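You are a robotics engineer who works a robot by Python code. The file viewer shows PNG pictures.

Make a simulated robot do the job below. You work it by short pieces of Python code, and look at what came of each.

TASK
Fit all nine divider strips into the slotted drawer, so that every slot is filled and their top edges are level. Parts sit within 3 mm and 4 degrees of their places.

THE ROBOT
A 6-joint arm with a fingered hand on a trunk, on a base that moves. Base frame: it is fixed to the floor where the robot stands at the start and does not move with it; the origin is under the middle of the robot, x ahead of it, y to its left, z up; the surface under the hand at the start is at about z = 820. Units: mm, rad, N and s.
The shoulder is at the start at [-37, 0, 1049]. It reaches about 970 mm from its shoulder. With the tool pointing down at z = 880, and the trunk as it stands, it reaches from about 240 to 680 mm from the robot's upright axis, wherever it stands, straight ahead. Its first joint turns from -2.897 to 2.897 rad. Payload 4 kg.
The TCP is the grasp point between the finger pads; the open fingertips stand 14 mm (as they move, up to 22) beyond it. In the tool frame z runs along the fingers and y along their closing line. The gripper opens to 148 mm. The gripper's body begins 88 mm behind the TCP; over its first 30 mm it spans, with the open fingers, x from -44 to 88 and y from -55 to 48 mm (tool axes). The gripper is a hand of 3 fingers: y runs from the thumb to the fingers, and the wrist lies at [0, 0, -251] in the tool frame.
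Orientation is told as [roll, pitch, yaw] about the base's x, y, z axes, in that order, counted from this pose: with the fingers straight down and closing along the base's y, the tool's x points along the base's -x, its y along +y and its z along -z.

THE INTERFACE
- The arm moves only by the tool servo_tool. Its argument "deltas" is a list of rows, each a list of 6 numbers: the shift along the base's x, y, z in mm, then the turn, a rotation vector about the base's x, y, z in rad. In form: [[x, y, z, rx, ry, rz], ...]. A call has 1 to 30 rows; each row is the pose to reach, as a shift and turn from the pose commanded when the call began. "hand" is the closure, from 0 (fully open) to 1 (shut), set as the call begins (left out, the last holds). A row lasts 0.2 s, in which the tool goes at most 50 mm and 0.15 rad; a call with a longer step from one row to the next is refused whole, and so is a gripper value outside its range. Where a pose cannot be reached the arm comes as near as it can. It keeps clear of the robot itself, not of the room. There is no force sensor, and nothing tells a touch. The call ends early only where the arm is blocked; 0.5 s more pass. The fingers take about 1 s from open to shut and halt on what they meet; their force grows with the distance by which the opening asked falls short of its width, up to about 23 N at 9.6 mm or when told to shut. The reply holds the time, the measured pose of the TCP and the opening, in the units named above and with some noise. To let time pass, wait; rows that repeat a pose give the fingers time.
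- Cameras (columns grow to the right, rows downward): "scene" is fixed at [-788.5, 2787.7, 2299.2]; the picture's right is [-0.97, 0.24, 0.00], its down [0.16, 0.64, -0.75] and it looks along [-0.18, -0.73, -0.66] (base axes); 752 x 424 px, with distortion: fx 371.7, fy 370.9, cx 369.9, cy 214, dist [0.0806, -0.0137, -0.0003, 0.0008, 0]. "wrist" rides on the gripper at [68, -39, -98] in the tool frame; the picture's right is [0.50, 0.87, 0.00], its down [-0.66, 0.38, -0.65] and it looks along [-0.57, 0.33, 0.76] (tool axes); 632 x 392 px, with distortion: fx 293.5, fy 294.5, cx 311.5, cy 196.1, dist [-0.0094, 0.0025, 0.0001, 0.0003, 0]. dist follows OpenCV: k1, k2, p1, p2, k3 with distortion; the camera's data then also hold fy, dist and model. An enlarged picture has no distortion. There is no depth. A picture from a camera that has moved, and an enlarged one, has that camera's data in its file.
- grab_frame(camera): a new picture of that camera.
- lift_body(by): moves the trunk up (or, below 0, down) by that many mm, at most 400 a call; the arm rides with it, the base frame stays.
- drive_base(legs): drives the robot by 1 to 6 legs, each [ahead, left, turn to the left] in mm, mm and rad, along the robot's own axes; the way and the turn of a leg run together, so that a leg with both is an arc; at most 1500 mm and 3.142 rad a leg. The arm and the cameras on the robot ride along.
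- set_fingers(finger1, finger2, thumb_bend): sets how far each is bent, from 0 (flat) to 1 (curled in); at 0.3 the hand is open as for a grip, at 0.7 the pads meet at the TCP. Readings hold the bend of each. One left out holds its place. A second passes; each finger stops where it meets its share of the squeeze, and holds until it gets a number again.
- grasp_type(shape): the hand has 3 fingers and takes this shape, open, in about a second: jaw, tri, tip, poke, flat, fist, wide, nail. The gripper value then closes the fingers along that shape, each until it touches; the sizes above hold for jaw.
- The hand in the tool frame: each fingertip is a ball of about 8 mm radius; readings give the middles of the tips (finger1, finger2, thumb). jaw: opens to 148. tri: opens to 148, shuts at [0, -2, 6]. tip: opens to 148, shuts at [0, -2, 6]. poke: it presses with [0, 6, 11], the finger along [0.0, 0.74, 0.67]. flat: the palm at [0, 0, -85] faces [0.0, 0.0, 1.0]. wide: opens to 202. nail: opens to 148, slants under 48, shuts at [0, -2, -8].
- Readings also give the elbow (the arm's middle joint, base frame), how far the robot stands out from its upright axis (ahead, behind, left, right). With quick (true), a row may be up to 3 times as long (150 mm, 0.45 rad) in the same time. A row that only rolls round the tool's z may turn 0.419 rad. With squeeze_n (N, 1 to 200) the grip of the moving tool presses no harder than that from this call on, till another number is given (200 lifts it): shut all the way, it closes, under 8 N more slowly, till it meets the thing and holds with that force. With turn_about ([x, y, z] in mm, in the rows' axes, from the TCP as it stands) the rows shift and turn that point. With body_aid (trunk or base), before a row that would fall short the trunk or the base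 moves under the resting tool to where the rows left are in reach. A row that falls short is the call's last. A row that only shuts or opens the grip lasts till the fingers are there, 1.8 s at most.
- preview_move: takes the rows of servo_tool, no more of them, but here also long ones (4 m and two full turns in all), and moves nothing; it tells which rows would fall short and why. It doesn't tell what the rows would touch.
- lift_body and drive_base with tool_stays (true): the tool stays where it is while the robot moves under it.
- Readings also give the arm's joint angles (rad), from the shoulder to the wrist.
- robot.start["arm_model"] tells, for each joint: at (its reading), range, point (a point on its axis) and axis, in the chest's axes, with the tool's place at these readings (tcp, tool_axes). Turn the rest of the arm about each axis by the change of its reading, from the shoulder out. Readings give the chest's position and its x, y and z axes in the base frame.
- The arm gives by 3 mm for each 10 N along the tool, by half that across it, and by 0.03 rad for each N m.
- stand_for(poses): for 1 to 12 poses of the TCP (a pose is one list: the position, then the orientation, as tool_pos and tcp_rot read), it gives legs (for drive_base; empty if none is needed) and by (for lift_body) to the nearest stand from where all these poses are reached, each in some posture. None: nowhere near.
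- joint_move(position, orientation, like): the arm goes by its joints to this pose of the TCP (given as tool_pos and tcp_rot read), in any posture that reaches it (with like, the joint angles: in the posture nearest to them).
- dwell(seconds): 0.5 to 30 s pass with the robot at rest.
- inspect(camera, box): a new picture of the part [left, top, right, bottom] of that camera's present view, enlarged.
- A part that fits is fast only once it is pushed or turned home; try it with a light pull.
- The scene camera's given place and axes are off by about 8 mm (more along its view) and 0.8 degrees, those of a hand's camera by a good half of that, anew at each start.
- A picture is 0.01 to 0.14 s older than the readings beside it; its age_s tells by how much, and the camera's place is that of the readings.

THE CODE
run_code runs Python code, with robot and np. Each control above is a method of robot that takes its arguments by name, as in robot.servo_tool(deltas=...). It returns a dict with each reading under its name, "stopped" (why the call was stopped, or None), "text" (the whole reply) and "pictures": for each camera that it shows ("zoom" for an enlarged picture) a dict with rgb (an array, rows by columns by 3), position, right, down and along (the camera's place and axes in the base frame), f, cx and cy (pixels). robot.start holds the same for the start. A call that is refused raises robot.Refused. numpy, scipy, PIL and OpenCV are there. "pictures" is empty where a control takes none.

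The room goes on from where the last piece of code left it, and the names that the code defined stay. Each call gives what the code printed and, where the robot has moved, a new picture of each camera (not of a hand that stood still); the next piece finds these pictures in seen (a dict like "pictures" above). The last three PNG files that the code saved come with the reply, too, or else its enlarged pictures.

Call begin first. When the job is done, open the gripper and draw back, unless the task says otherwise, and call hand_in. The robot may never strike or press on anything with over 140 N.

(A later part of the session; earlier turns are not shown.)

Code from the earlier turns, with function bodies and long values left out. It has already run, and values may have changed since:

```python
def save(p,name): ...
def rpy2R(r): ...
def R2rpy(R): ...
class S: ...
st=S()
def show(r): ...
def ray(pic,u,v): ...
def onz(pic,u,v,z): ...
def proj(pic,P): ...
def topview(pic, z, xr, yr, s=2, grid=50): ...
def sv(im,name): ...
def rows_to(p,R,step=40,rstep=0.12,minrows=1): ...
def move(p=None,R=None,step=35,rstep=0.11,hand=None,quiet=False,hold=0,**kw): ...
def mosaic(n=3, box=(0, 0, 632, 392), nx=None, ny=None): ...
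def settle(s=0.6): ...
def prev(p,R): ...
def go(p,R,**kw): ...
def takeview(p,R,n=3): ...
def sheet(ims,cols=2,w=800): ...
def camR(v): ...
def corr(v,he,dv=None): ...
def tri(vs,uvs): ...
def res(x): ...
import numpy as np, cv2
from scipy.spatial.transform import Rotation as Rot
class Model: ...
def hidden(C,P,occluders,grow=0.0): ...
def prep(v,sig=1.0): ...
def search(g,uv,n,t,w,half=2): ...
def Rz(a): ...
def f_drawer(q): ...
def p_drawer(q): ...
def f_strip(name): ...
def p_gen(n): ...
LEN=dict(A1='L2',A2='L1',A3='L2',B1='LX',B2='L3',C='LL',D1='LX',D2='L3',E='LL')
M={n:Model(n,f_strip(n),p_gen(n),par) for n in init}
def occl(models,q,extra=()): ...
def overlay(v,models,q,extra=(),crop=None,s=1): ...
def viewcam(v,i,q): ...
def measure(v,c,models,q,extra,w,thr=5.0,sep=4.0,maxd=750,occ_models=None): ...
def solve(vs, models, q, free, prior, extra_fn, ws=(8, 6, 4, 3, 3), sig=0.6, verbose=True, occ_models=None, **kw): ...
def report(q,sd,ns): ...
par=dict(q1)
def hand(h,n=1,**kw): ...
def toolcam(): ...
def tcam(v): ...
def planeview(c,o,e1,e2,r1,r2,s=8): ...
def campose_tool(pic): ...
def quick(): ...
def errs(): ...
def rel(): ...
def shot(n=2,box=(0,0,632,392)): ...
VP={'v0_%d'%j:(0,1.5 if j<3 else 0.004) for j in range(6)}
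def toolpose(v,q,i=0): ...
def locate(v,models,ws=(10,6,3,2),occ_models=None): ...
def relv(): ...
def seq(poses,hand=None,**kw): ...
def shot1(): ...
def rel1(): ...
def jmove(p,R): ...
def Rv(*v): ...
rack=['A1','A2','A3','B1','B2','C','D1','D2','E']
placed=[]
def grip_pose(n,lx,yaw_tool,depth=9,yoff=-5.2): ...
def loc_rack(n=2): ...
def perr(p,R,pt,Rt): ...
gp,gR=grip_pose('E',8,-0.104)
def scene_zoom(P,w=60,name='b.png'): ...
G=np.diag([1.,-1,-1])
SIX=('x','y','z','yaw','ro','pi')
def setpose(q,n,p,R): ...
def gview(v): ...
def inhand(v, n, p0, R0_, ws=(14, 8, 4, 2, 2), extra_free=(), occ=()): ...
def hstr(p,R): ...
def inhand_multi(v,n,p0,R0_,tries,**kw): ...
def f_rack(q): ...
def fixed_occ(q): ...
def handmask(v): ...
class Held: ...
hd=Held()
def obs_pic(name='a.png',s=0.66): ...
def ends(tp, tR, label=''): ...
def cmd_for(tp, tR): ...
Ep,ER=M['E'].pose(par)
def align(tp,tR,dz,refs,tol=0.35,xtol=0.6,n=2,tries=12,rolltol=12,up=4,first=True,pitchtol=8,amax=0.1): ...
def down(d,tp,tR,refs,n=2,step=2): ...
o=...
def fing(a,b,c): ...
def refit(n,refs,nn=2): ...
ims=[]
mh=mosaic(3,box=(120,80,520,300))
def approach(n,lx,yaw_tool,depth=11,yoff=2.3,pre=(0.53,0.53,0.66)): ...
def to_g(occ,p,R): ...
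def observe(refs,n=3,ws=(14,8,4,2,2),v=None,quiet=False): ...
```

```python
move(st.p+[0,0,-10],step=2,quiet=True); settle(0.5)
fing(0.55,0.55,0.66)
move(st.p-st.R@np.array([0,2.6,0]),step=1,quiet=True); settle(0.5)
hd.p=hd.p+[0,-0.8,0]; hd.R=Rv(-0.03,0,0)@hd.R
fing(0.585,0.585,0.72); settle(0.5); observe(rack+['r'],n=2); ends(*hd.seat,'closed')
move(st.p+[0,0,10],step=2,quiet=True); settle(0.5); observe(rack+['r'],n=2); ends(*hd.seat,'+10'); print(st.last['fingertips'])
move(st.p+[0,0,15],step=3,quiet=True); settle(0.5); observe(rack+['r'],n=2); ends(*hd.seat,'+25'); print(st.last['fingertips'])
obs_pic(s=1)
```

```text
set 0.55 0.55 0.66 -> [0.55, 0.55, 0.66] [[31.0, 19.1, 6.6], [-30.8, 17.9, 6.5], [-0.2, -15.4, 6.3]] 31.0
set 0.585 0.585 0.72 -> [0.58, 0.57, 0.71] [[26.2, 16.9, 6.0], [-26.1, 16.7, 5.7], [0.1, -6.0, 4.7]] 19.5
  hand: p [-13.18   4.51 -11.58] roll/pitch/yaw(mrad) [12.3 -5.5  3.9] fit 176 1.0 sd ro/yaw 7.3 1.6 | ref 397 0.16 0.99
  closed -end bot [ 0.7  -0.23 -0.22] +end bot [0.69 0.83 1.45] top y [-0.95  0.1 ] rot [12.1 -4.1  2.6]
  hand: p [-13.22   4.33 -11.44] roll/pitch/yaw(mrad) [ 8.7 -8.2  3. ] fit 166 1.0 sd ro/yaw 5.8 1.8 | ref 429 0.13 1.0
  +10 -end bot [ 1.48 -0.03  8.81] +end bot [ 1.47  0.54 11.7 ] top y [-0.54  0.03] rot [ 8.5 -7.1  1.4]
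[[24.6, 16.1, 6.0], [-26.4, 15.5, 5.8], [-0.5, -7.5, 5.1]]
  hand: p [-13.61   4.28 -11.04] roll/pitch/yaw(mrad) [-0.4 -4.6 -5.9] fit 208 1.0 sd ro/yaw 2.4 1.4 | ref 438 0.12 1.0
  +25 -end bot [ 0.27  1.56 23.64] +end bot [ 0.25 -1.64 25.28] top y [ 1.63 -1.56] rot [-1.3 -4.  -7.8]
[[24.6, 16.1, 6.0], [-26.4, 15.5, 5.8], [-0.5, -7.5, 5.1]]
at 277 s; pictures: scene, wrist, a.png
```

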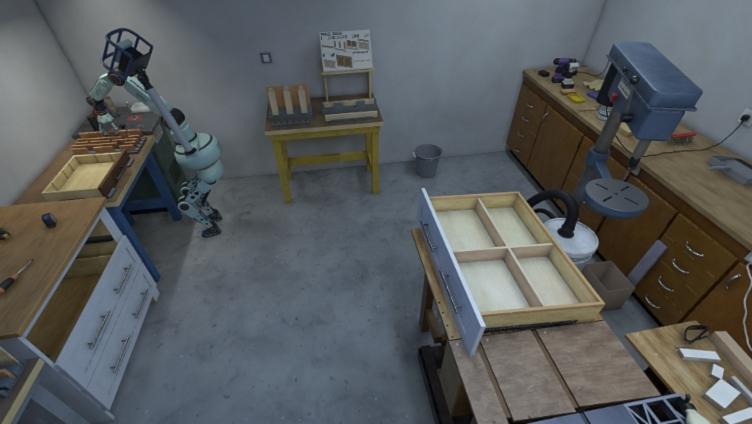

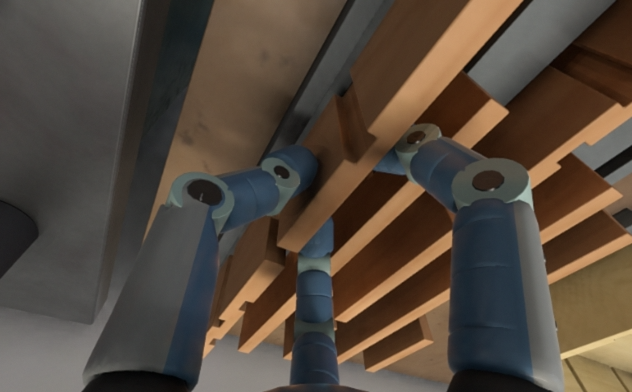

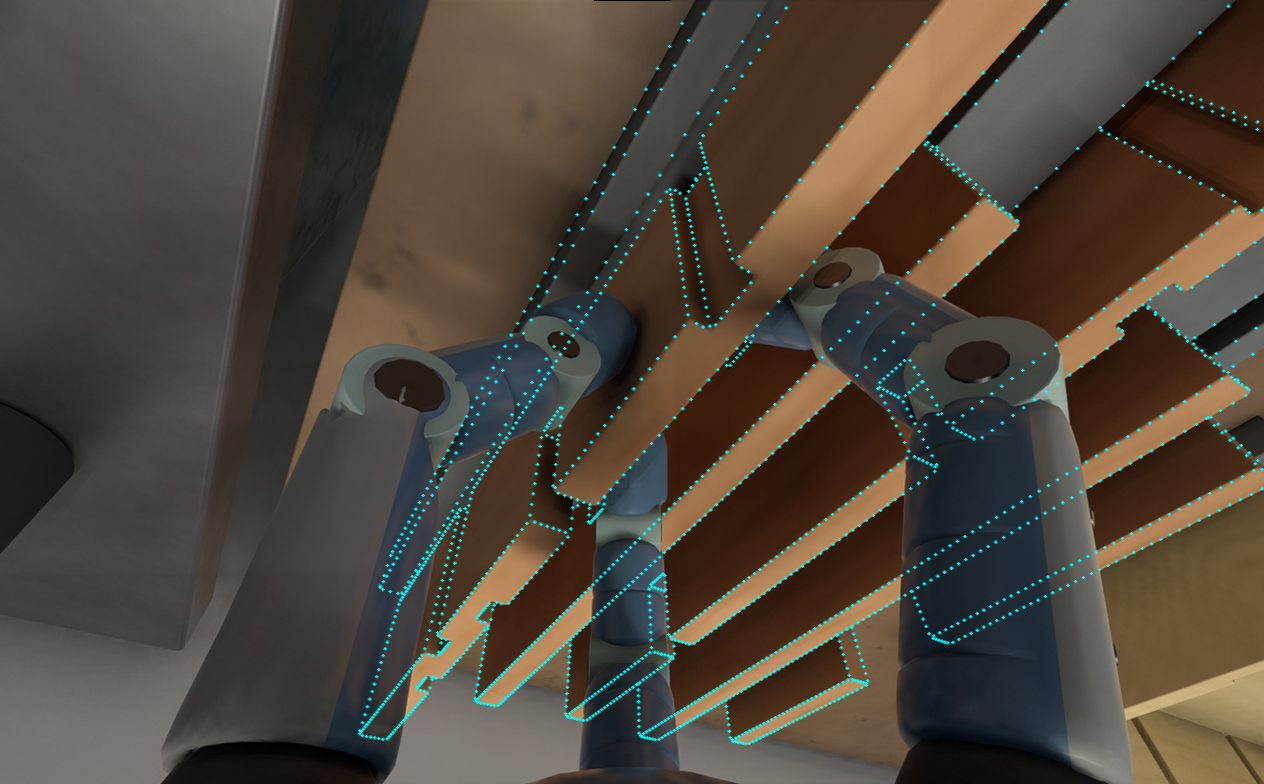

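```python
def seat(n):
    dp,dR=p_drawer(par); q=par; z=-q['Hd']+60
    a,b,yaw={'E':(-q['a2'],q['W']/2,np.pi/2),'C':(-q['a1'],q['W']/2,np.pi/2),
      'X2':(-q['D']/2,q['b2'],0),'X4':(-q['D']/2,q['b4'],0),
      'back':((-q['a1']+q['T']/2)/2,q['b1'],0),
      'm1':(-(q['a1']+q['a2'])/2,q['m1'],0),'m2':(-(q['a1']+q['a2'])/2,q['m2'],0),
      'f1':(-(q['a2']+q['T']/2+q['D'])/2,q['b1'],0),'f3':(-(q['a2']+q['T']/2+q['D'])/2,q['b3'],0)}[n]
    return dp+dR@np.array([a,b,z]),dR@Rz(yaw)
def toolfor(tp,tR):
    Rt=tR@hd.R.T; return tp-Rt@hd.p,Rt
tp,tR=seat('E'); print(tp)
move([st.p[0],st.p[1],1010],step=15)
go([450,0,1010],[0,0,-0.104],step=25)
go([430,150,1010],[0,0,-1.675],step=25,rstep=0.07)
p,R=toolfor(tp+[0,0,100],tR); go(p+[0,0,30],R,step=25); go(p,R,step=10); settle(0.6)
observe(['d'],n=3); ends(tp,tR); obs_pic(); scene_zoom(tp+[0,0,60],100);
```

```text
[423.58731807 316.41153265 888.60073398]
cmd [ 447.9 -200.9 1010. ] [ 0.     0.    -0.104] meas [447.3, -201.3, 1009.5] [-0.001, -0.002, -0.109] w 19.1
cmd [ 450.    0. 1010.] [ 0.     0.    -0.104] meas [449.6, -0.9, 1010.1] [-0.003, -0.002, -0.109] w 18.7
cmd [ 430.  150. 1010.] [ 0.     0.    -1.675] meas [432.6, 150.6, 1008.8] [0.0, 0.0, -1.678] w 18.4
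cmd [ 420.7  330.3 1007.5] [-0.    -0.005 -1.669] meas [421.4, 330.6, 1007.2] [-0.001, -0.002, -1.667] w 18.1
cmd [420.7 330.3 977.5] [-0.    -0.005 -1.669] meas [420.2, 330.7, 976.1] [-0.003, -0.001, -1.667] w 18.1
  hand: p [-13.71   3.51 -10.87] roll/pitch/yaw(mrad) [-14.5 -13.2  -8.3] fit 158 1.0 sd ro/yaw 1.6 1.0 | ref 413 0.14 1.0
   -end bot [ 1.16  0.63 96.71] +end bot [  1.13   0.35 101.38] top y [1.32 1.04] rot [-11.5 -11.5  -0.7]
at 290 s; pictures: scene, wrist, a.png, b.png
```

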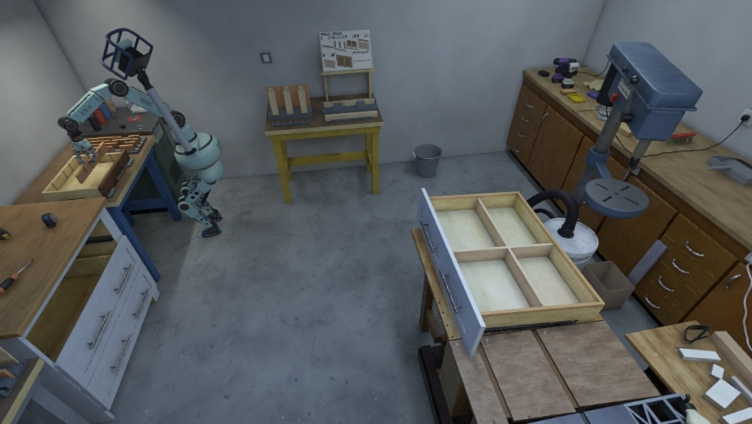

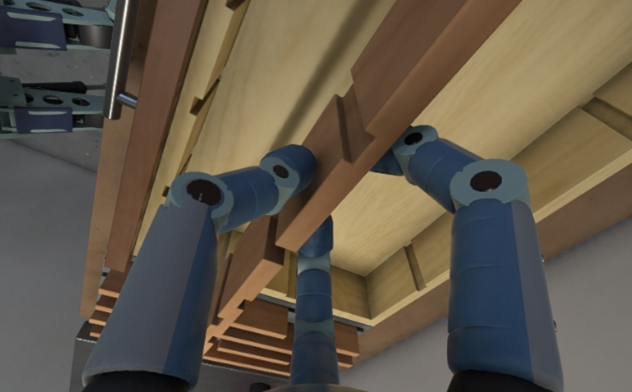

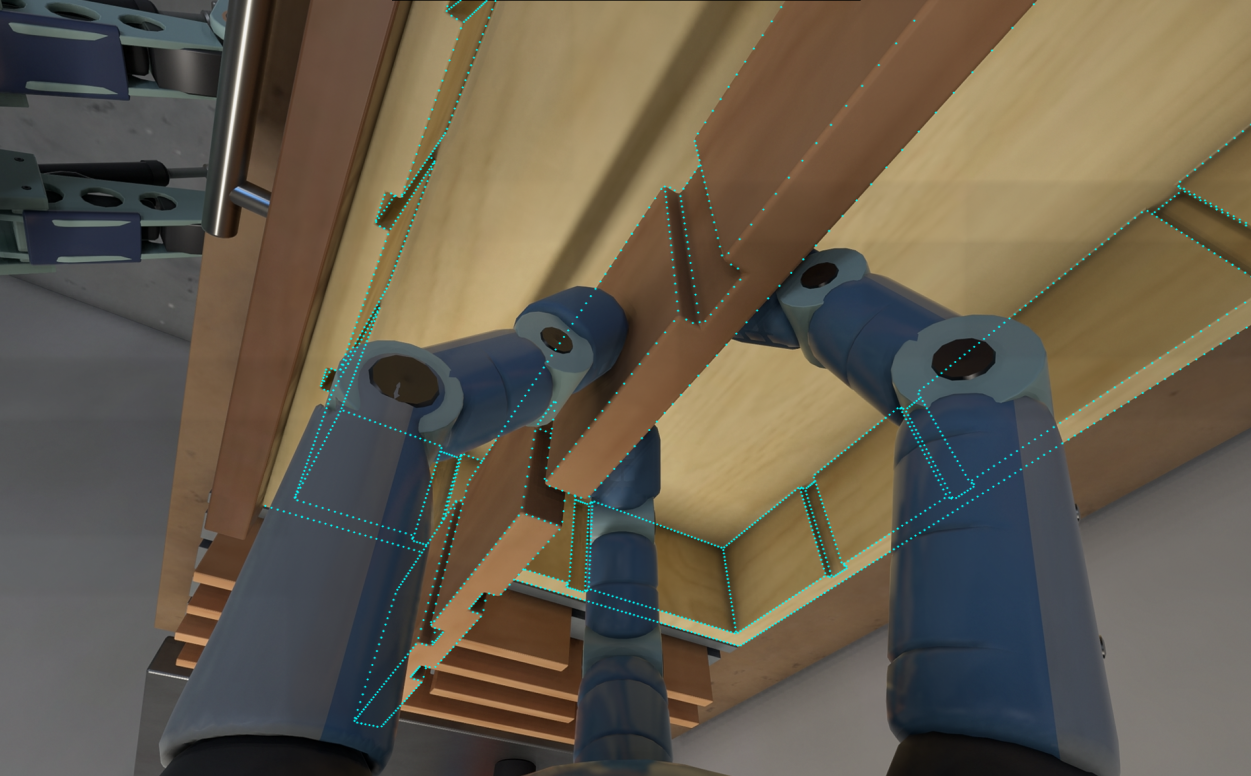

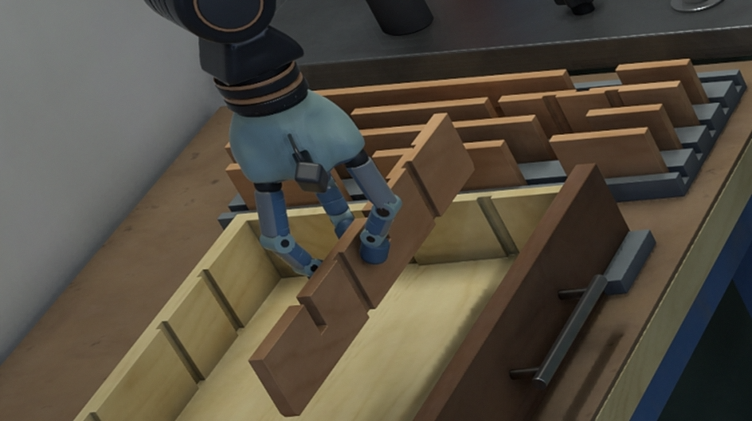

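```python
p,R=cmd_for(tp+[0,0,73],tR); move(p,R,step=6); settle(0.5)
print(align(tp,tR,73,['d'],tol=0.35,xtol=0.6,n=3,tries=10)); obs_pic(); print(st.last['fingertips'])
```

```text
cmd [421.6 329.6 951.4] [-0.012 -0.016 -1.668] meas [422.4, 328.8, 950.5] [-0.016, -0.018, -1.668] w 18.1
  hand: p [-13.69   3.48 -10.89] roll/pitch/yaw(mrad) [-15.5 -13.4  -8.1] fit 158 1.0 sd ro/yaw 1.6 1.0 | ref 412 0.15 1.0
  try0 -end bot [-0.5  -0.01 74.43] +end bot [-0.5  -0.16 72.83] top y [ 0.04 -0.11] rot [-0.8  3.9 -0.4]
True
[[23.3, 14.9, 5.3], [-26.0, 15.6, 6.1], [-0.1, -7.3, 5.7]]
at 292 s; pictures: scene, wrist, a.png
```

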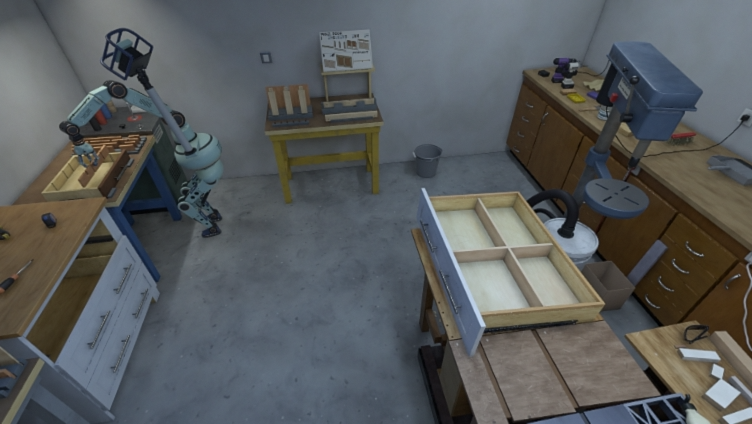

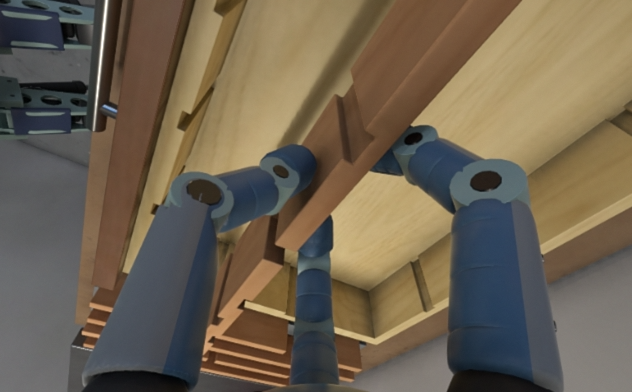

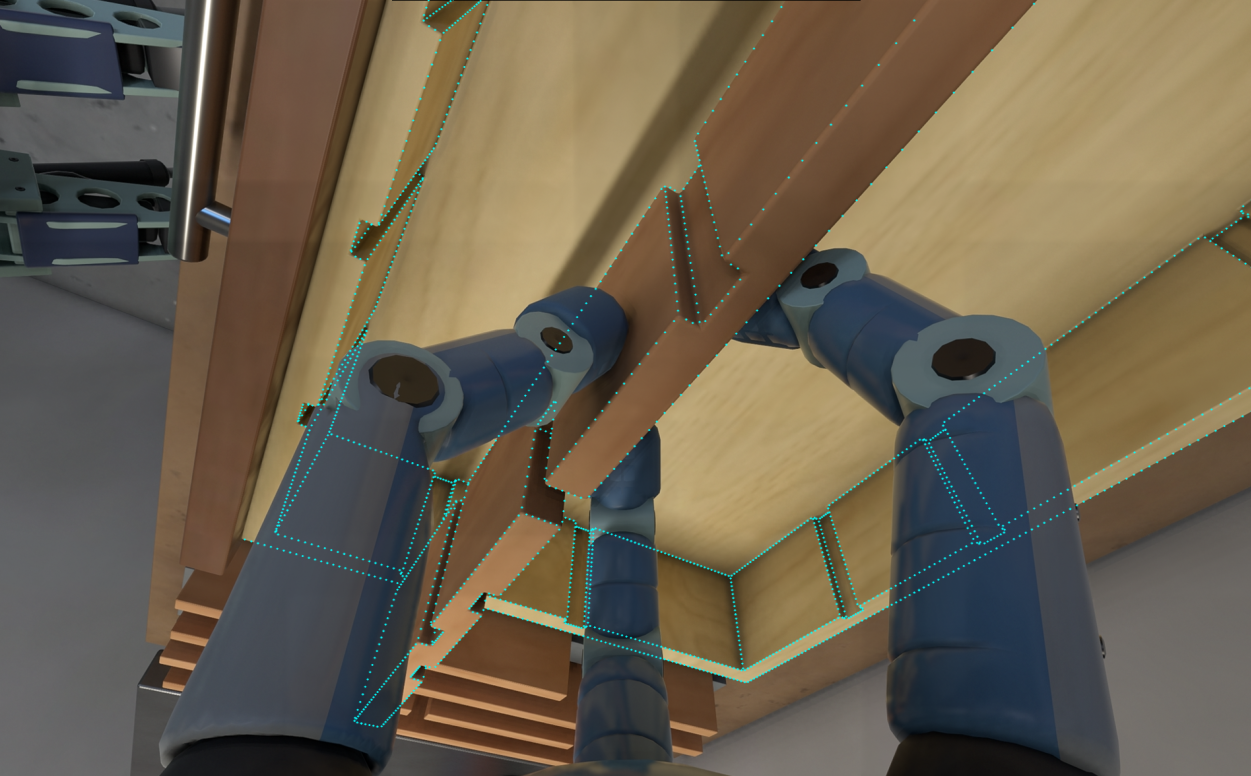

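```python
o=down(6,tp,tR,['d'],n=3)
o=down(5,tp,tR,['d'],n=3)
o=down(4,tp,tR,['d'],n=3)
scene_zoom(tp+[0,0,30],100);
```

```text
hand: p [-13.67   3.46 -10.91] roll/pitch/yaw(mrad) [-15.8 -13.8  -8. ] fit 163 1.0 sd ro/yaw 1.6 1.0 | ref 400 0.14 1.0
  down -end bot [-0.14  0.04 68.46] +end bot [-0.14 -0.07 67.04] top y [0.12 0.01] rot [-1.3  3.5 -0.3]
  hand: p [-13.67   3.47 -10.9 ] roll/pitch/yaw(mrad) [-15.8 -13.5  -8.1] fit 159 1.0 sd ro/yaw 1.6 1.0 | ref 367 0.16 1.0
  down -end bot [-0.   -0.15 63.15] +end bot [-0.01 -0.38 61.57] top y [-0.1  -0.33] rot [-0.8  3.9 -0.6]
  hand: p [-13.65   3.46 -10.91] roll/pitch/yaw(mrad) [-15.8 -13.6  -8.1] fit 159 1.0 sd ro/yaw 1.7 0.9 | ref 359 0.14 1.0
  down -end bot [-0.44 -0.08 59.28] +end bot [-0.44 -0.28 57.75] top y [-0.01 -0.21] rot [-1.2  3.7 -0.5]
at 296 s; pictures: scene, wrist, b.png
```

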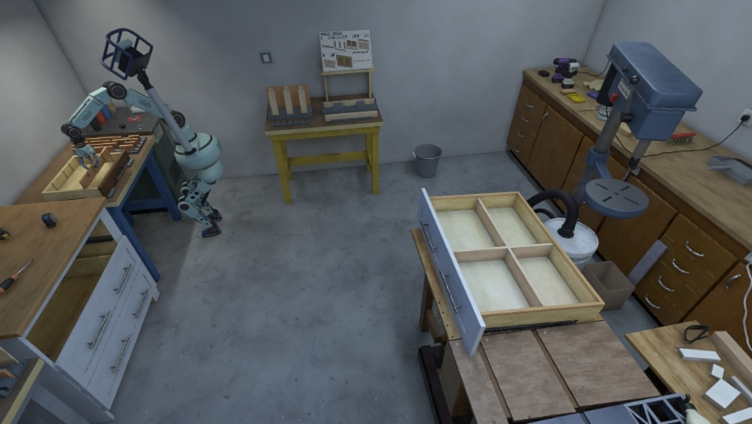

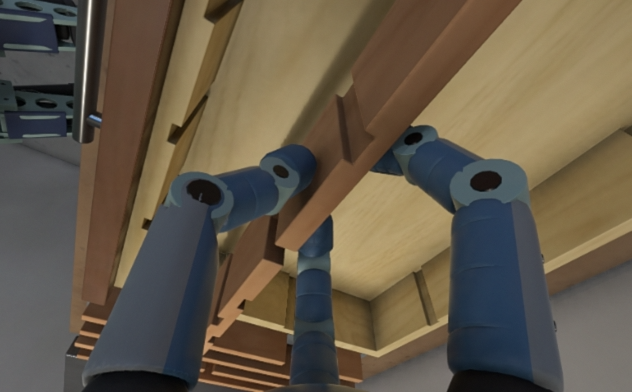

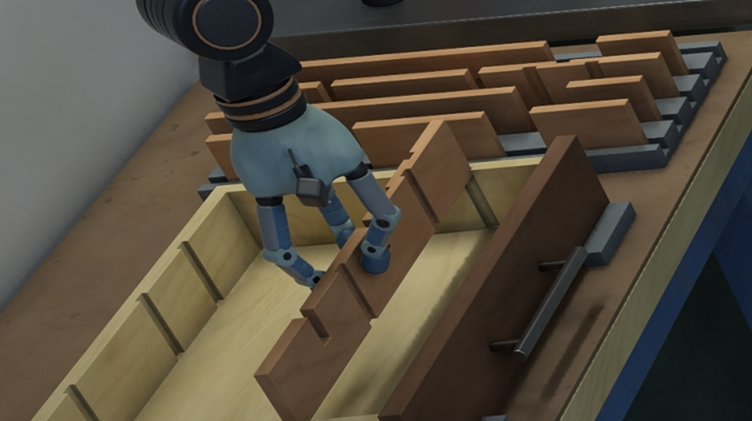

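```python
def sink(tp,tR,refs,to=0.5,n=2,big=14):
    while True:
        o=np.array([tR.T@(hd.wp+hd.wR@np.array([x,0,-60])-tp)-np.array([x,0,-60]) for x in (-par[LEN[hd.n]]/2,par[LEN[hd.n]]/2)])
        h=o[:,2].mean()
        if h<to+0.7: return True
        d=round(min(big,h-to)); p0,R0_=hd.p.copy(),hd.R.copy()
        o=down(d,tp,tR,refs,n=n,step=3); h2=(o[0,2]+o[2,2])/2
        if h-h2<d-1.8: print('held up: sank',round(h-h2,1),'of',d); return False
print(sink(tp,tR,['d'])); obs_pic(s=0.8); scene_zoom(tp+[0,0,0],100);
```

```text
hand: p [-13.78   3.49 -10.75] roll/pitch/yaw(mrad) [-15.2 -13.7  -8.3] fit 208 1.0 sd ro/yaw 2.0 1.2 | ref 365 0.12 1.0
  down -end bot [-0.24  0.29 45.06] +end bot [-0.25  0.1  43.52] top y [0.33 0.14] rot [-0.7  3.8 -0.5]
  hand: p [-13.7    3.39 -10.82] roll/pitch/yaw(mrad) [-17.1 -13.3  -8.8] fit 195 1.0 sd ro/yaw 2.5 1.3 | ref 360 0.14 1.0
  down -end bot [-0.45  0.11 31.19] +end bot [-0.45 -0.15 29.39] top y [0.26 0.01] rot [-2.6  4.4 -0.6]
  hand: p [-13.68   3.38 -10.82] roll/pitch/yaw(mrad) [-17.2 -12.6  -9.1] fit 195 1.0 sd ro/yaw 2.5 1.3 | ref 285 0.17 1.0
  down -end bot [-0.77  0.1  17.15] +end bot [-0.78 -0.12 14.91] top y [0.28 0.06] rot [-3.   5.5 -0.5]
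  hand: p [-13.24   3.09 -11.3 ] roll/pitch/yaw(mrad) [ -9.2 -17.8  -6. ] fit 170 1.0 sd ro/yaw 2.8 1.4 | ref 236 0.13 1.0
  down -end bot [0.08 0.14 2.82] +end bot [0.08 1.1  2.89] top y [-0.23  0.74] rot [ 6.  -0.2  2.4]
  hand: p [-13.56   3.25 -10.95] roll/pitch/yaw(mrad) [-14.5 -17.2  -7.3] fit 171 1.0 sd ro/yaw 4.5 1.9 | ref 228 0.15 1.0
  down -end bot [-0.07 -0.2   0.35] +end bot [-0.07  0.28  0.27] top y [-0.23  0.25] rot [0.5 0.2 1.2]
True
at 304 s; pictures: scene, wrist, a.png, b.png
```

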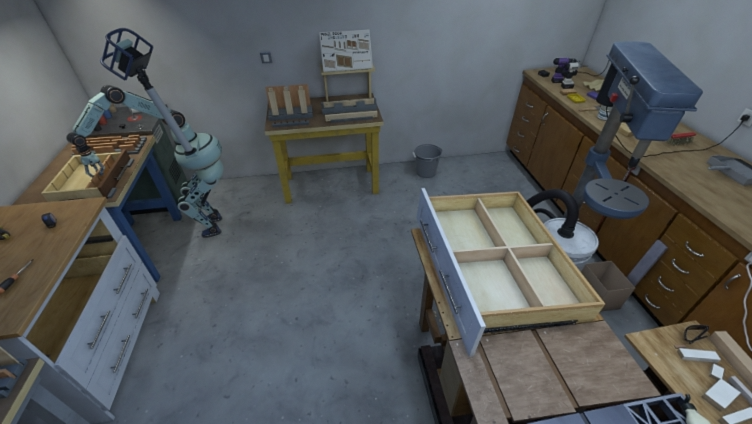

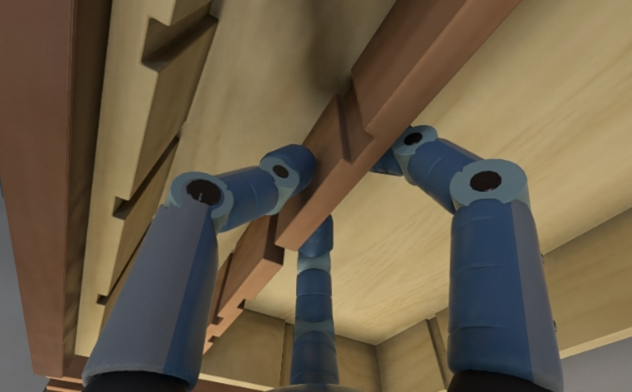

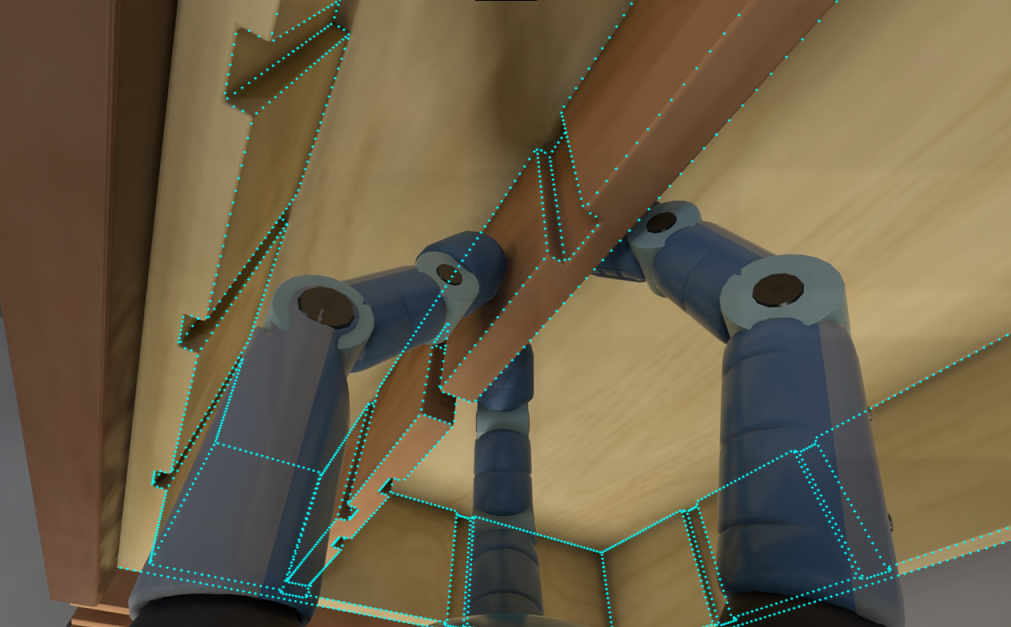

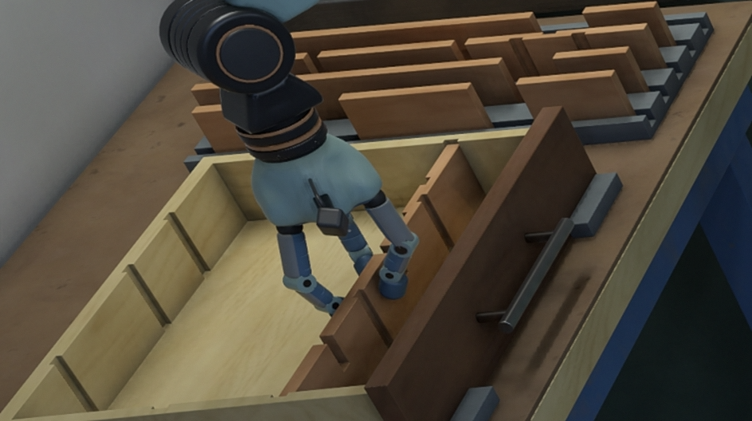

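```python
o=down(2,tp,tR,['d'],n=2)
move(st.p+[0,0,1],quiet=True)
def release(pre=(0.54,0.54,0.66),up=70):
    fing(*pre); settle(0.5)
    setpose(par,hd.n,hd.wp,hd.wR); placed.append(hd.n)
    move(st.p+[0,0,25],step=5,quiet=True); move(st.p+[0,0,up-25],step=15,quiet=True); settle(0.5)
def seated(n,tp,tR):
    hd.n=n; hd.wp,hd.wR=M[n].pose(par); return ends(tp,tR,n+' seated')
release(); refit('E',['d']+placed); seated('E',tp,tR)
seats={'E':(tp,tR)}
sv(overlay(viewcam(refit.v,0,refit.q),[M[k] for k in ['d']+placed],par,fixed_occ(par)),'a.png')
```

```text
hand: p [-13.63   3.28 -11.11] roll/pitch/yaw(mrad) [-14.  -18.8  -7.2] fit 163 1.0 sd ro/yaw 4.5 1.9 | ref 243 0.12 1.0
  down -end bot [ 0.06 -0.24 -0.47] +end bot [0.06 0.21 0.32] top y [-0.3   0.16] rot [ 0.9 -1.9  1.1]
set 0.54 0.54 0.66 -> [0.54, 0.54, 0.66] [[32.3, 18.4, 6.1], [-33.3, 18.7, 5.9], [-0.5, -15.8, 6.0]] 32.7
E moved by [-0.71  0.09  0.17 -0.7  -1.58 -0.33] (685, np.float64(0.12374025206035211), np.float64(0.9985401459854014))
  E seated -end bot [ 0.09  0.51 -0.37] +end bot [0.09 0.69 0.55] top y [0.55 0.73] rot [-0.7 -2.3  0.4]
at 310 s; pictures: scene, wrist, a.png
```

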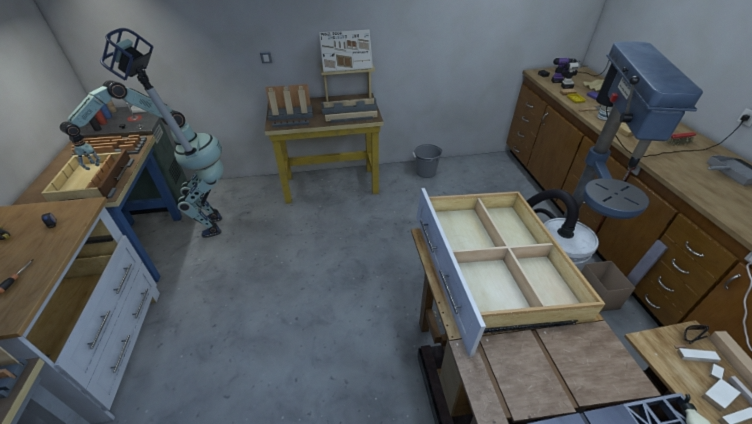

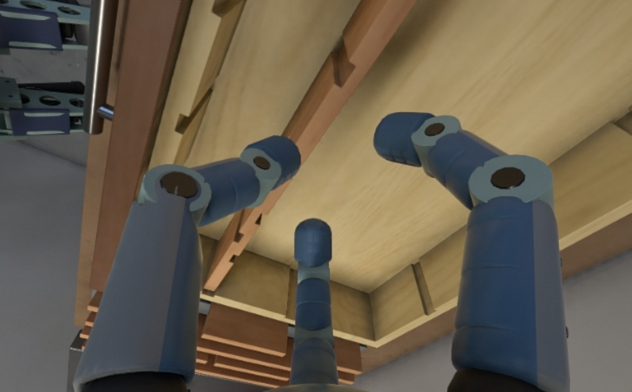

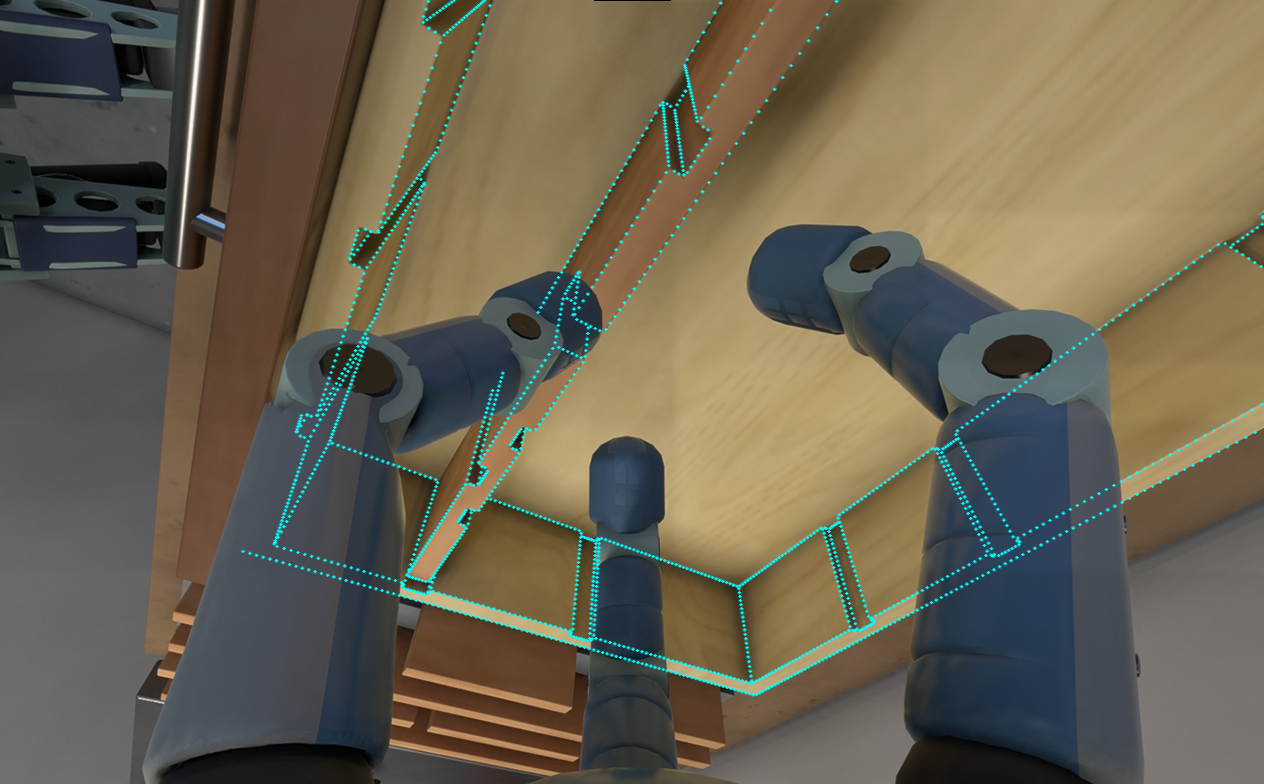

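```python
move([st.p[0],st.p[1],1010],step=25)
go([460,100,1010],[0,0,-2.5])
approach('C',14,-0.104-np.pi,depth=10,yoff=4.5,pre=(0.51,0.51,0.675))
scene_zoom(st.p+[0,0,10],60);
```

```text
cmd [ 421.6  329.6 1010. ] [-0.012 -0.016 -1.668] meas [421.9, 329.1, 1009.5] [-0.014, -0.016, -1.668] w 32.6
cmd [ 460.  100. 1010.] [ 0.   0.  -2.5] meas [460.8, 100.2, 1009.6] [0.0, 0.002, -2.501] w 32.6
cmd [ 486.5 -102.7  985.9] [0.    0.    3.038] meas [486.5, -102.8, 986.2] [0.0, -0.002, 3.037] w 32.6
set 0.51 0.51 0.675 -> [0.51, 0.51, 0.67] [[37.4, 20.6, 6.1], [-36.9, 21.2, 6.5], [-0.3, -13.6, 5.5]] 35.8
hover err [-1.03  1.33 -0.58 -0.52  1.76  3.61] [646.     0.12   1.  ]
grip err [ 0.17 -0.1   0.44 -0.05  1.88  3.49] [479.     0.15   1.  ] [[37.4, 20.6, 6.1], [-36.9, 21.2, 6.5], [-0.3, -13.6, 5.5]]
in tool p [-14.21   4.37  -9.53] roll/pitch/yaw(mrad) [-1.9 -1.7 -3.6]
at 320 s; pictures: scene, wrist, b.png
```

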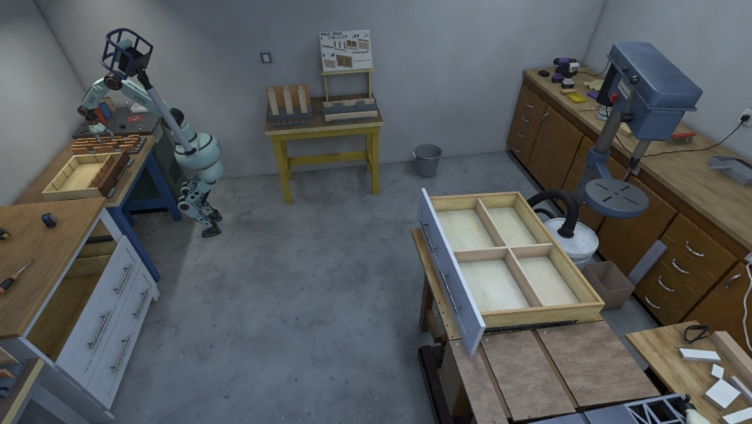

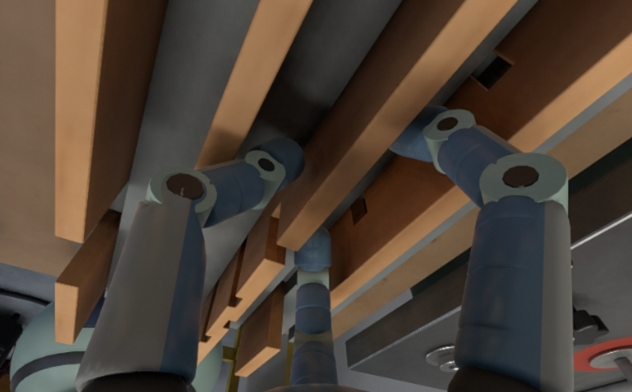

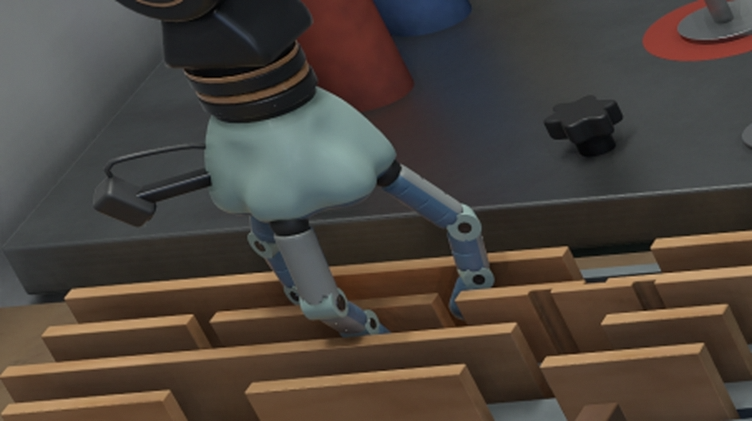

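```python
def close_lift(g=(0.585,0.585,0.72),pre=None):
    rack.remove(hd.n)
    if pre: fing(*pre)
    fing(*g); settle(0.5); observe(rack+['r'],n=2); ends(*hd.seat,'closed')
    move(st.p+[0,0,10],step=2,quiet=True); settle(0.5); observe(rack+['r'],n=2); ends(*hd.seat,'+10')
    move(st.p+[0,0,15],step=3,quiet=True); settle(0.5); observe(rack+['r'],n=2); ends(*hd.seat,'+25'); print(st.last['fingertips'])
close_lift(pre=(0.555,0.555,0.675)); obs_pic(s=0.8)
```

```text
set 0.555 0.555 0.675 -> [0.55, 0.55, 0.67] [[30.9, 17.8, 6.6], [-31.4, 18.0, 6.1], [-0.3, -13.6, 5.5]] 29.9
set 0.585 0.585 0.72 -> [0.58, 0.58, 0.71] [[26.0, 16.2, 6.1], [-26.3, 16.6, 6.1], [0.1, -5.3, 5.3]] 19.2
  hand: p [-13.36   4.31 -10.61] roll/pitch/yaw(mrad) [ 4.9 -7.6 -0.6] fit 154 1.0 sd ro/yaw 6.4 2.3 | ref 343 0.11 1.0
  closed -end bot [ 1.02  0.04 -0.08] +end bot [1.01 1.09 1.71] top y [-0.24  0.8 ] rot [ 4.8 -4.4  2.6]
  hand: p [-13.19   4.05 -10.68] roll/pitch/yaw(mrad) [  3.3 -25.7   1.8] fit 180 1.0 sd ro/yaw 5.0 2.0 | ref 288 0.12 1.0
  +10 -end bot [ 3.05 -0.25  5.69] +end bot [ 2.92  1.76 15.73] top y [-0.45  1.56] rot [  3.3 -24.6   5. ]
  hand: p [-13.52   4.21 -10.3 ] roll/pitch/yaw(mrad) [ -6.  -21.3   3.4] fit 214 1.0 sd ro/yaw 3.1 1.5 | ref 382 0.1 1.0
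  +25 -end bot [ 2.22 -1.21 21.23] +end bot [ 2.13  1.62 29.57] top y [-0.86  1.97] rot [ -5.9 -20.5   6.9]
[[25.6, 16.3, 4.6], [-26.3, 16.6, 6.1], [-0.6, -6.7, 5.1]]
at 327 s; pictures: scene, wrist, a.png
```

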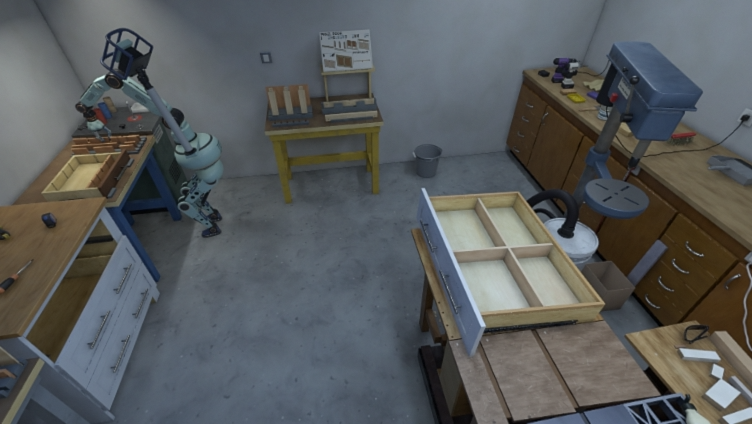

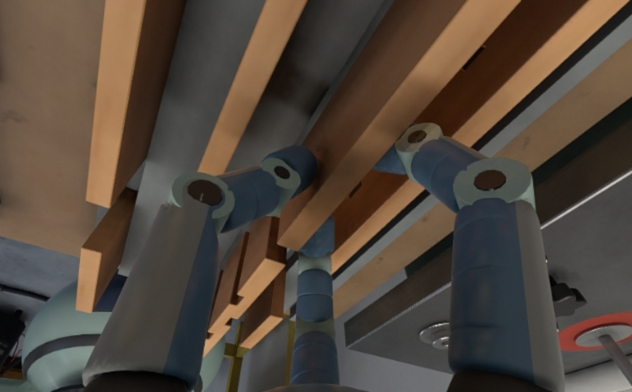

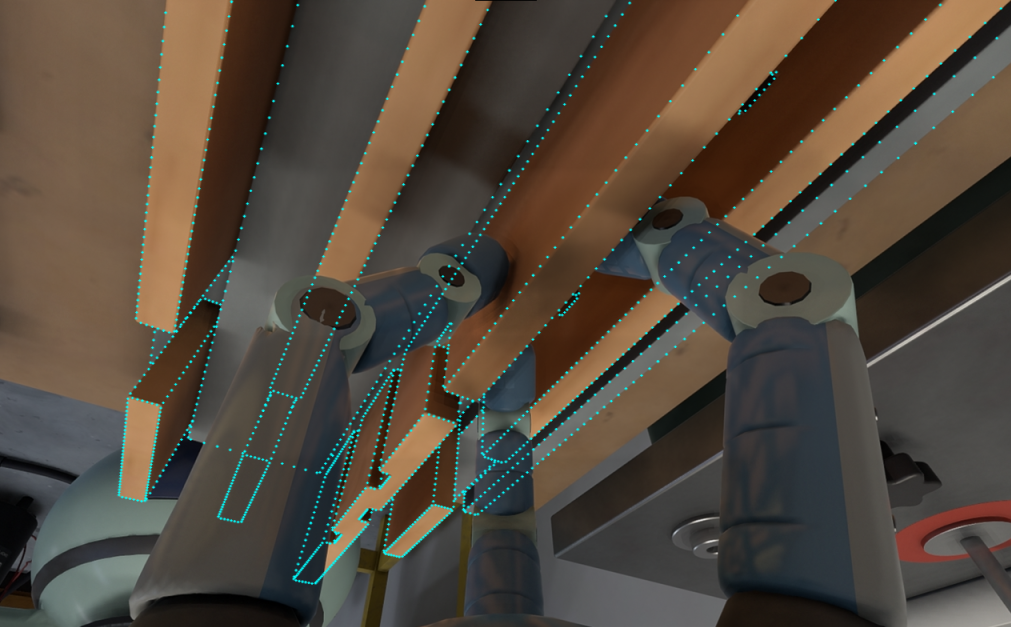

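```python
tp,tR=seat('C'); seats['C']=(tp,tR)
move([st.p[0],st.p[1],1010],step=15)
go([460,0,1010],st.R,step=25)
go([470,150,1010],[0,0,-1.675],step=25,rstep=0.07)
p,R=toolfor(tp+[0,0,100],tR); go(p+[0,0,30],R,step=25); go(p,R,step=10); settle(0.6)
refs=['d']+placed
observe(refs,n=3); ends(tp,tR)
p,R=cmd_for(tp+[0,0,73],tR); move(p,R,step=6); settle(0.5)
print(align(tp,tR,73,refs,tol=0.35,xtol=0.6,n=3,tries=10)); obs_pic(); print(st.last['fingertips'])
```

```text
cmd [ 487.5 -104.1 1010. ] [0.    0.    3.038] meas [487.6, -104.6, 1011.0] [0.002, 0.0, 3.038] w 18.9
cmd [ 460.    0. 1010.] [0.    0.    3.038] meas [460.5, 0.2, 1009.3] [0.002, 0.0, 3.039] w 18.7
cmd [ 470.  150. 1010.] [ 0.     0.    -1.675] meas [469.6, 151.5, 1011.1] [0.0, 0.001, -1.676] w 18.6
cmd [ 514.2  320.3 1008. ] [-0.006 -0.021 -1.678] meas [512.9, 320.6, 1007.8] [-0.007, -0.021, -1.677] w 18.7
cmd [514.2 320.3 978. ] [-0.006 -0.021 -1.678] meas [513.8, 319.9, 977.5] [-0.007, -0.021, -1.677] w 18.7
  hand: p [-13.87   3.99  -9.98] roll/pitch/yaw(mrad) [-19.1 -30.4   6.3] fit 169 1.0 sd ro/yaw 2.9 1.3 | ref 639 0.13 1.0
   -end bot [ 0.64 -0.57 97.63] +end bot [  0.62   1.02 101.56] top y [0.27 1.85] rot [-13.9  -9.7   3.8]
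cmd [515.1 320.1 951.4] [-0.02  -0.031 -1.682] meas [515.6, 320.0, 949.8] [-0.018, -0.029, -1.677] w 18.7
  hand: p [-13.99   4.04  -9.86] roll/pitch/yaw(mrad) [-19.  -30.1   6. ] fit 163 0.99 sd ro/yaw 2.8 1.1 | ref 626 0.18 1.0
  try0 -end bot [ 0.05 -1.21 72.21] +end bot [ 0.05  0.36 72.85] top y [-1.02  0.55] rot [-3.3 -1.6  3.9]
  hand: p [-14.13   4.05  -9.76] roll/pitch/yaw(mrad) [-20.1 -30.9   6.1] fit 175 1.0 sd ro/yaw 2.5 1.0 | ref 615 0.18 1.0
  try1 -end bot [-0.31  1.3  73.36] +end bot [-0.31 -0.77 73.13] top y [ 1.07 -1.  ] rot [ 3.8  0.6 -5.1]
  hand: p [-14.07   3.99  -9.77] roll/pitch/yaw(mrad) [-21.3 -31.6   6.2] fit 163 1.0 sd ro/yaw 2.6 1.1 | ref 597 0.19 1.0
  try2 -end bot [ 0.4   0.84 72.85] +end bot [ 0.4  -0.03 73.55] top y [ 0.75 -0.13] rot [ 1.6 -1.7 -2.1]
  hand: p [-14.01   3.94  -9.79] roll/pitch/yaw(mrad) [-22.2 -32.3   6.2] fit 160 1.0 sd ro/yaw 2.8 1.2 | ref 598 0.17 1.0
  try3 -end bot [-0.33  0.16 74.24] +end bot [-0.33 -0.12 72.07] top y [0.5  0.22] rot [-5.6  5.3 -0.7]
True
[[24.5, 14.7, 5.2], [-25.7, 16.5, 6.0], [-0.6, -6.7, 5.1]]
at 349 s; pictures: scene, wrist, a.png
```

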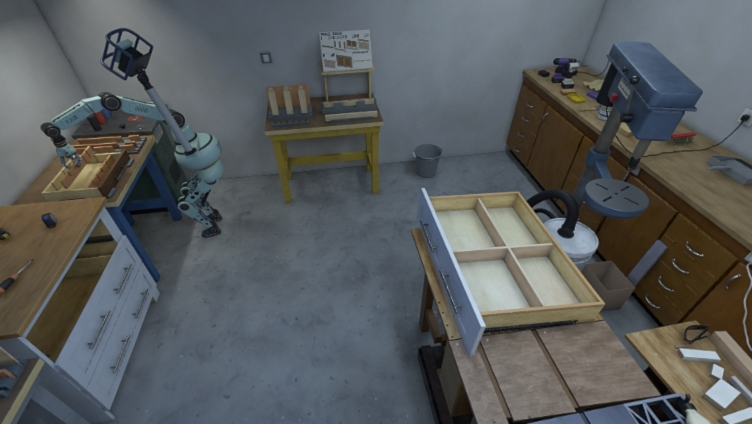

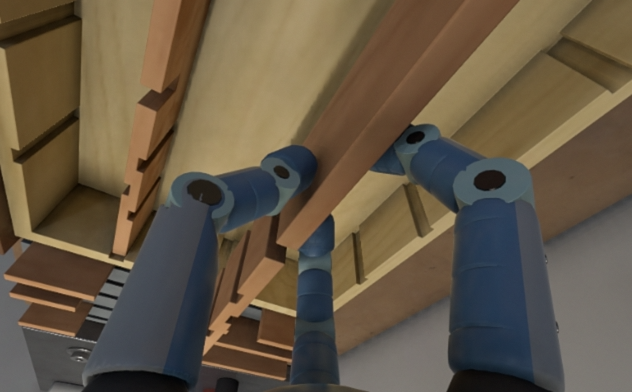

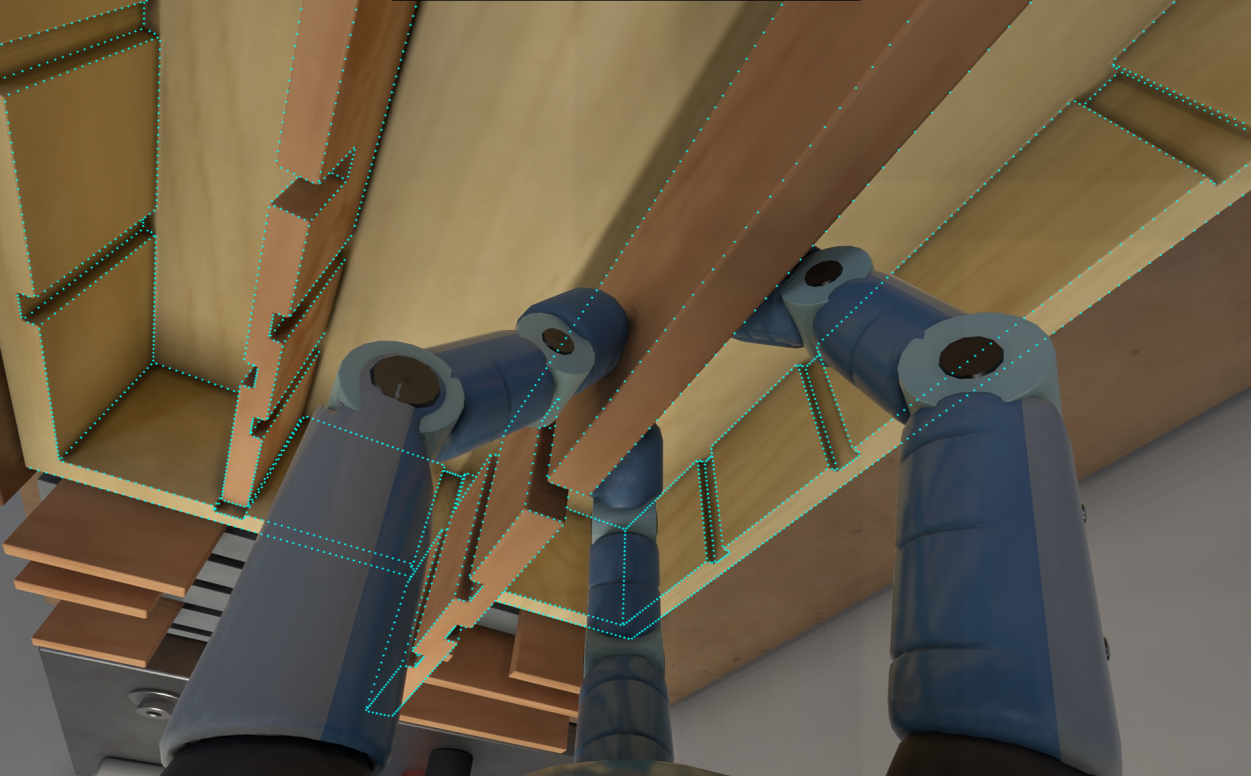

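```python
def enter(tp,tR,refs,steps=(6,5,4),n=3):
    h=np.mean(ends(tp,tR,'start')[[0,2],2]); 
    for d in steps:
        p0,R0_=hd.p.copy(),hd.R.copy()
        o=down(d,tp,tR,refs,n=n); h2=o[[0,2],2].mean()
        da=np.linalg.norm(Rot.from_matrix(hd.R@R0_.T).as_rotvec())
        if h-h2<d-1.3 or da>0.012: print('caught? sank',round(h-h2,1),'of',d,'turned',round(da,4)); return False
        h=h2
    return True
ok=enter(tp,tR,refs)
if ok: print(sink(tp,tR,refs))
obs_pic(s=0.6); scene_zoom(tp+[0,0,0],100);
```

```text
start -end bot [-0.33  0.16 74.24] +end bot [-0.33 -0.12 72.07] top y [0.5  0.22] rot [-5.6  5.3 -0.7]
  hand: p [-14.2    4.01  -9.66] roll/pitch/yaw(mrad) [-21.5 -32.3   6.1] fit 164 0.99 sd ro/yaw 2.6 1.0 | ref 588 0.2 1.0
  down -end bot [-0.47  0.01 67.67] +end bot [-0.47 -0.34 65.44] top y [ 0.3  -0.05] rot [-4.8  5.5 -0.8]
  hand: p [-14.11   4.1   -9.76] roll/pitch/yaw(mrad) [-15.5 -26.4   6.8] fit 171 0.99 sd ro/yaw 2.5 1.1 | ref 552 0.24 0.99
  down -end bot [-0.49 -0.22 64.29] +end bot [-0.52 -0.03 59.46] top y [-0.3  -0.11] rot [ 1.4 11.9  0.4]
  hand: p [-14.15   3.97  -9.7 ] roll/pitch/yaw(mrad) [-22.4 -32.1   6.1] fit 168 1.0 sd ro/yaw 2.6 1.1 | ref 524 0.25 1.0
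  down -end bot [ 0.2   0.38 59.31] +end bot [ 0.2   0.13 57.11] top y [0.73 0.48] rot [-5.9  5.4 -0.6]
  hand: p [-14.18   3.92  -9.65] roll/pitch/yaw(mrad) [-22.2 -31.9   6.7] fit 221 1.0 sd ro/yaw 2.7 1.2 | ref 646 0.2 1.0
  down -end bot [-0.31 -0.22 44.82] +end bot [-0.31  0.05 42.77] top y [0.1  0.37] rot [-5.4  5.   0.7]
  hand: p [-14.32   3.88  -9.49] roll/pitch/yaw(mrad) [-20.9 -34.3   6.7] fit 222 1.0 sd ro/yaw 2.9 1.3 | ref 612 0.19 1.0
  down -end bot [ 0.14 -0.17 30.45] +end bot [ 0.14  0.11 29.39] top y [0.09 0.37] rot [-4.3  2.6  0.7]
  hand: p [-14.25   3.83  -9.54] roll/pitch/yaw(mrad) [-22.5 -33.9   6.5] fit 217 1.0 sd ro/yaw 2.8 1.2 | ref 574 0.16 1.0
  down -end bot [-0.01 -0.15 16.56] +end bot [-0.02  0.15 15.32] top y [0.17 0.47] rot [-5.4  3.   0.7]
  hand: p [-13.94   3.67  -9.82] roll/pitch/yaw(mrad) [-18.8 -37.2   7.8] fit 186 1.0 sd ro/yaw 3.1 1.8 | ref 516 0.17 1.0
  down -end bot [ 0.31 -0.06  2.7 ] +end bot [0.31 0.67 3.  ] top y [0.01 0.73] rot [-1.1 -0.7  1.8]
  hand: p [-13.87   3.59  -9.91] roll/pitch/yaw(mrad) [-19.3 -40.2   8. ] fit 170 0.99 sd ro/yaw 3.9 2.3 | ref 494 0.16 1.0
  down -end bot [ 0.68 -0.04 -0.33] +end bot [0.68 0.7  1.29] top y [0.05 0.79] rot [-1.6 -4.   1.8]
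True
at 361 s; pictures: scene, wrist, a.png, b.png
```

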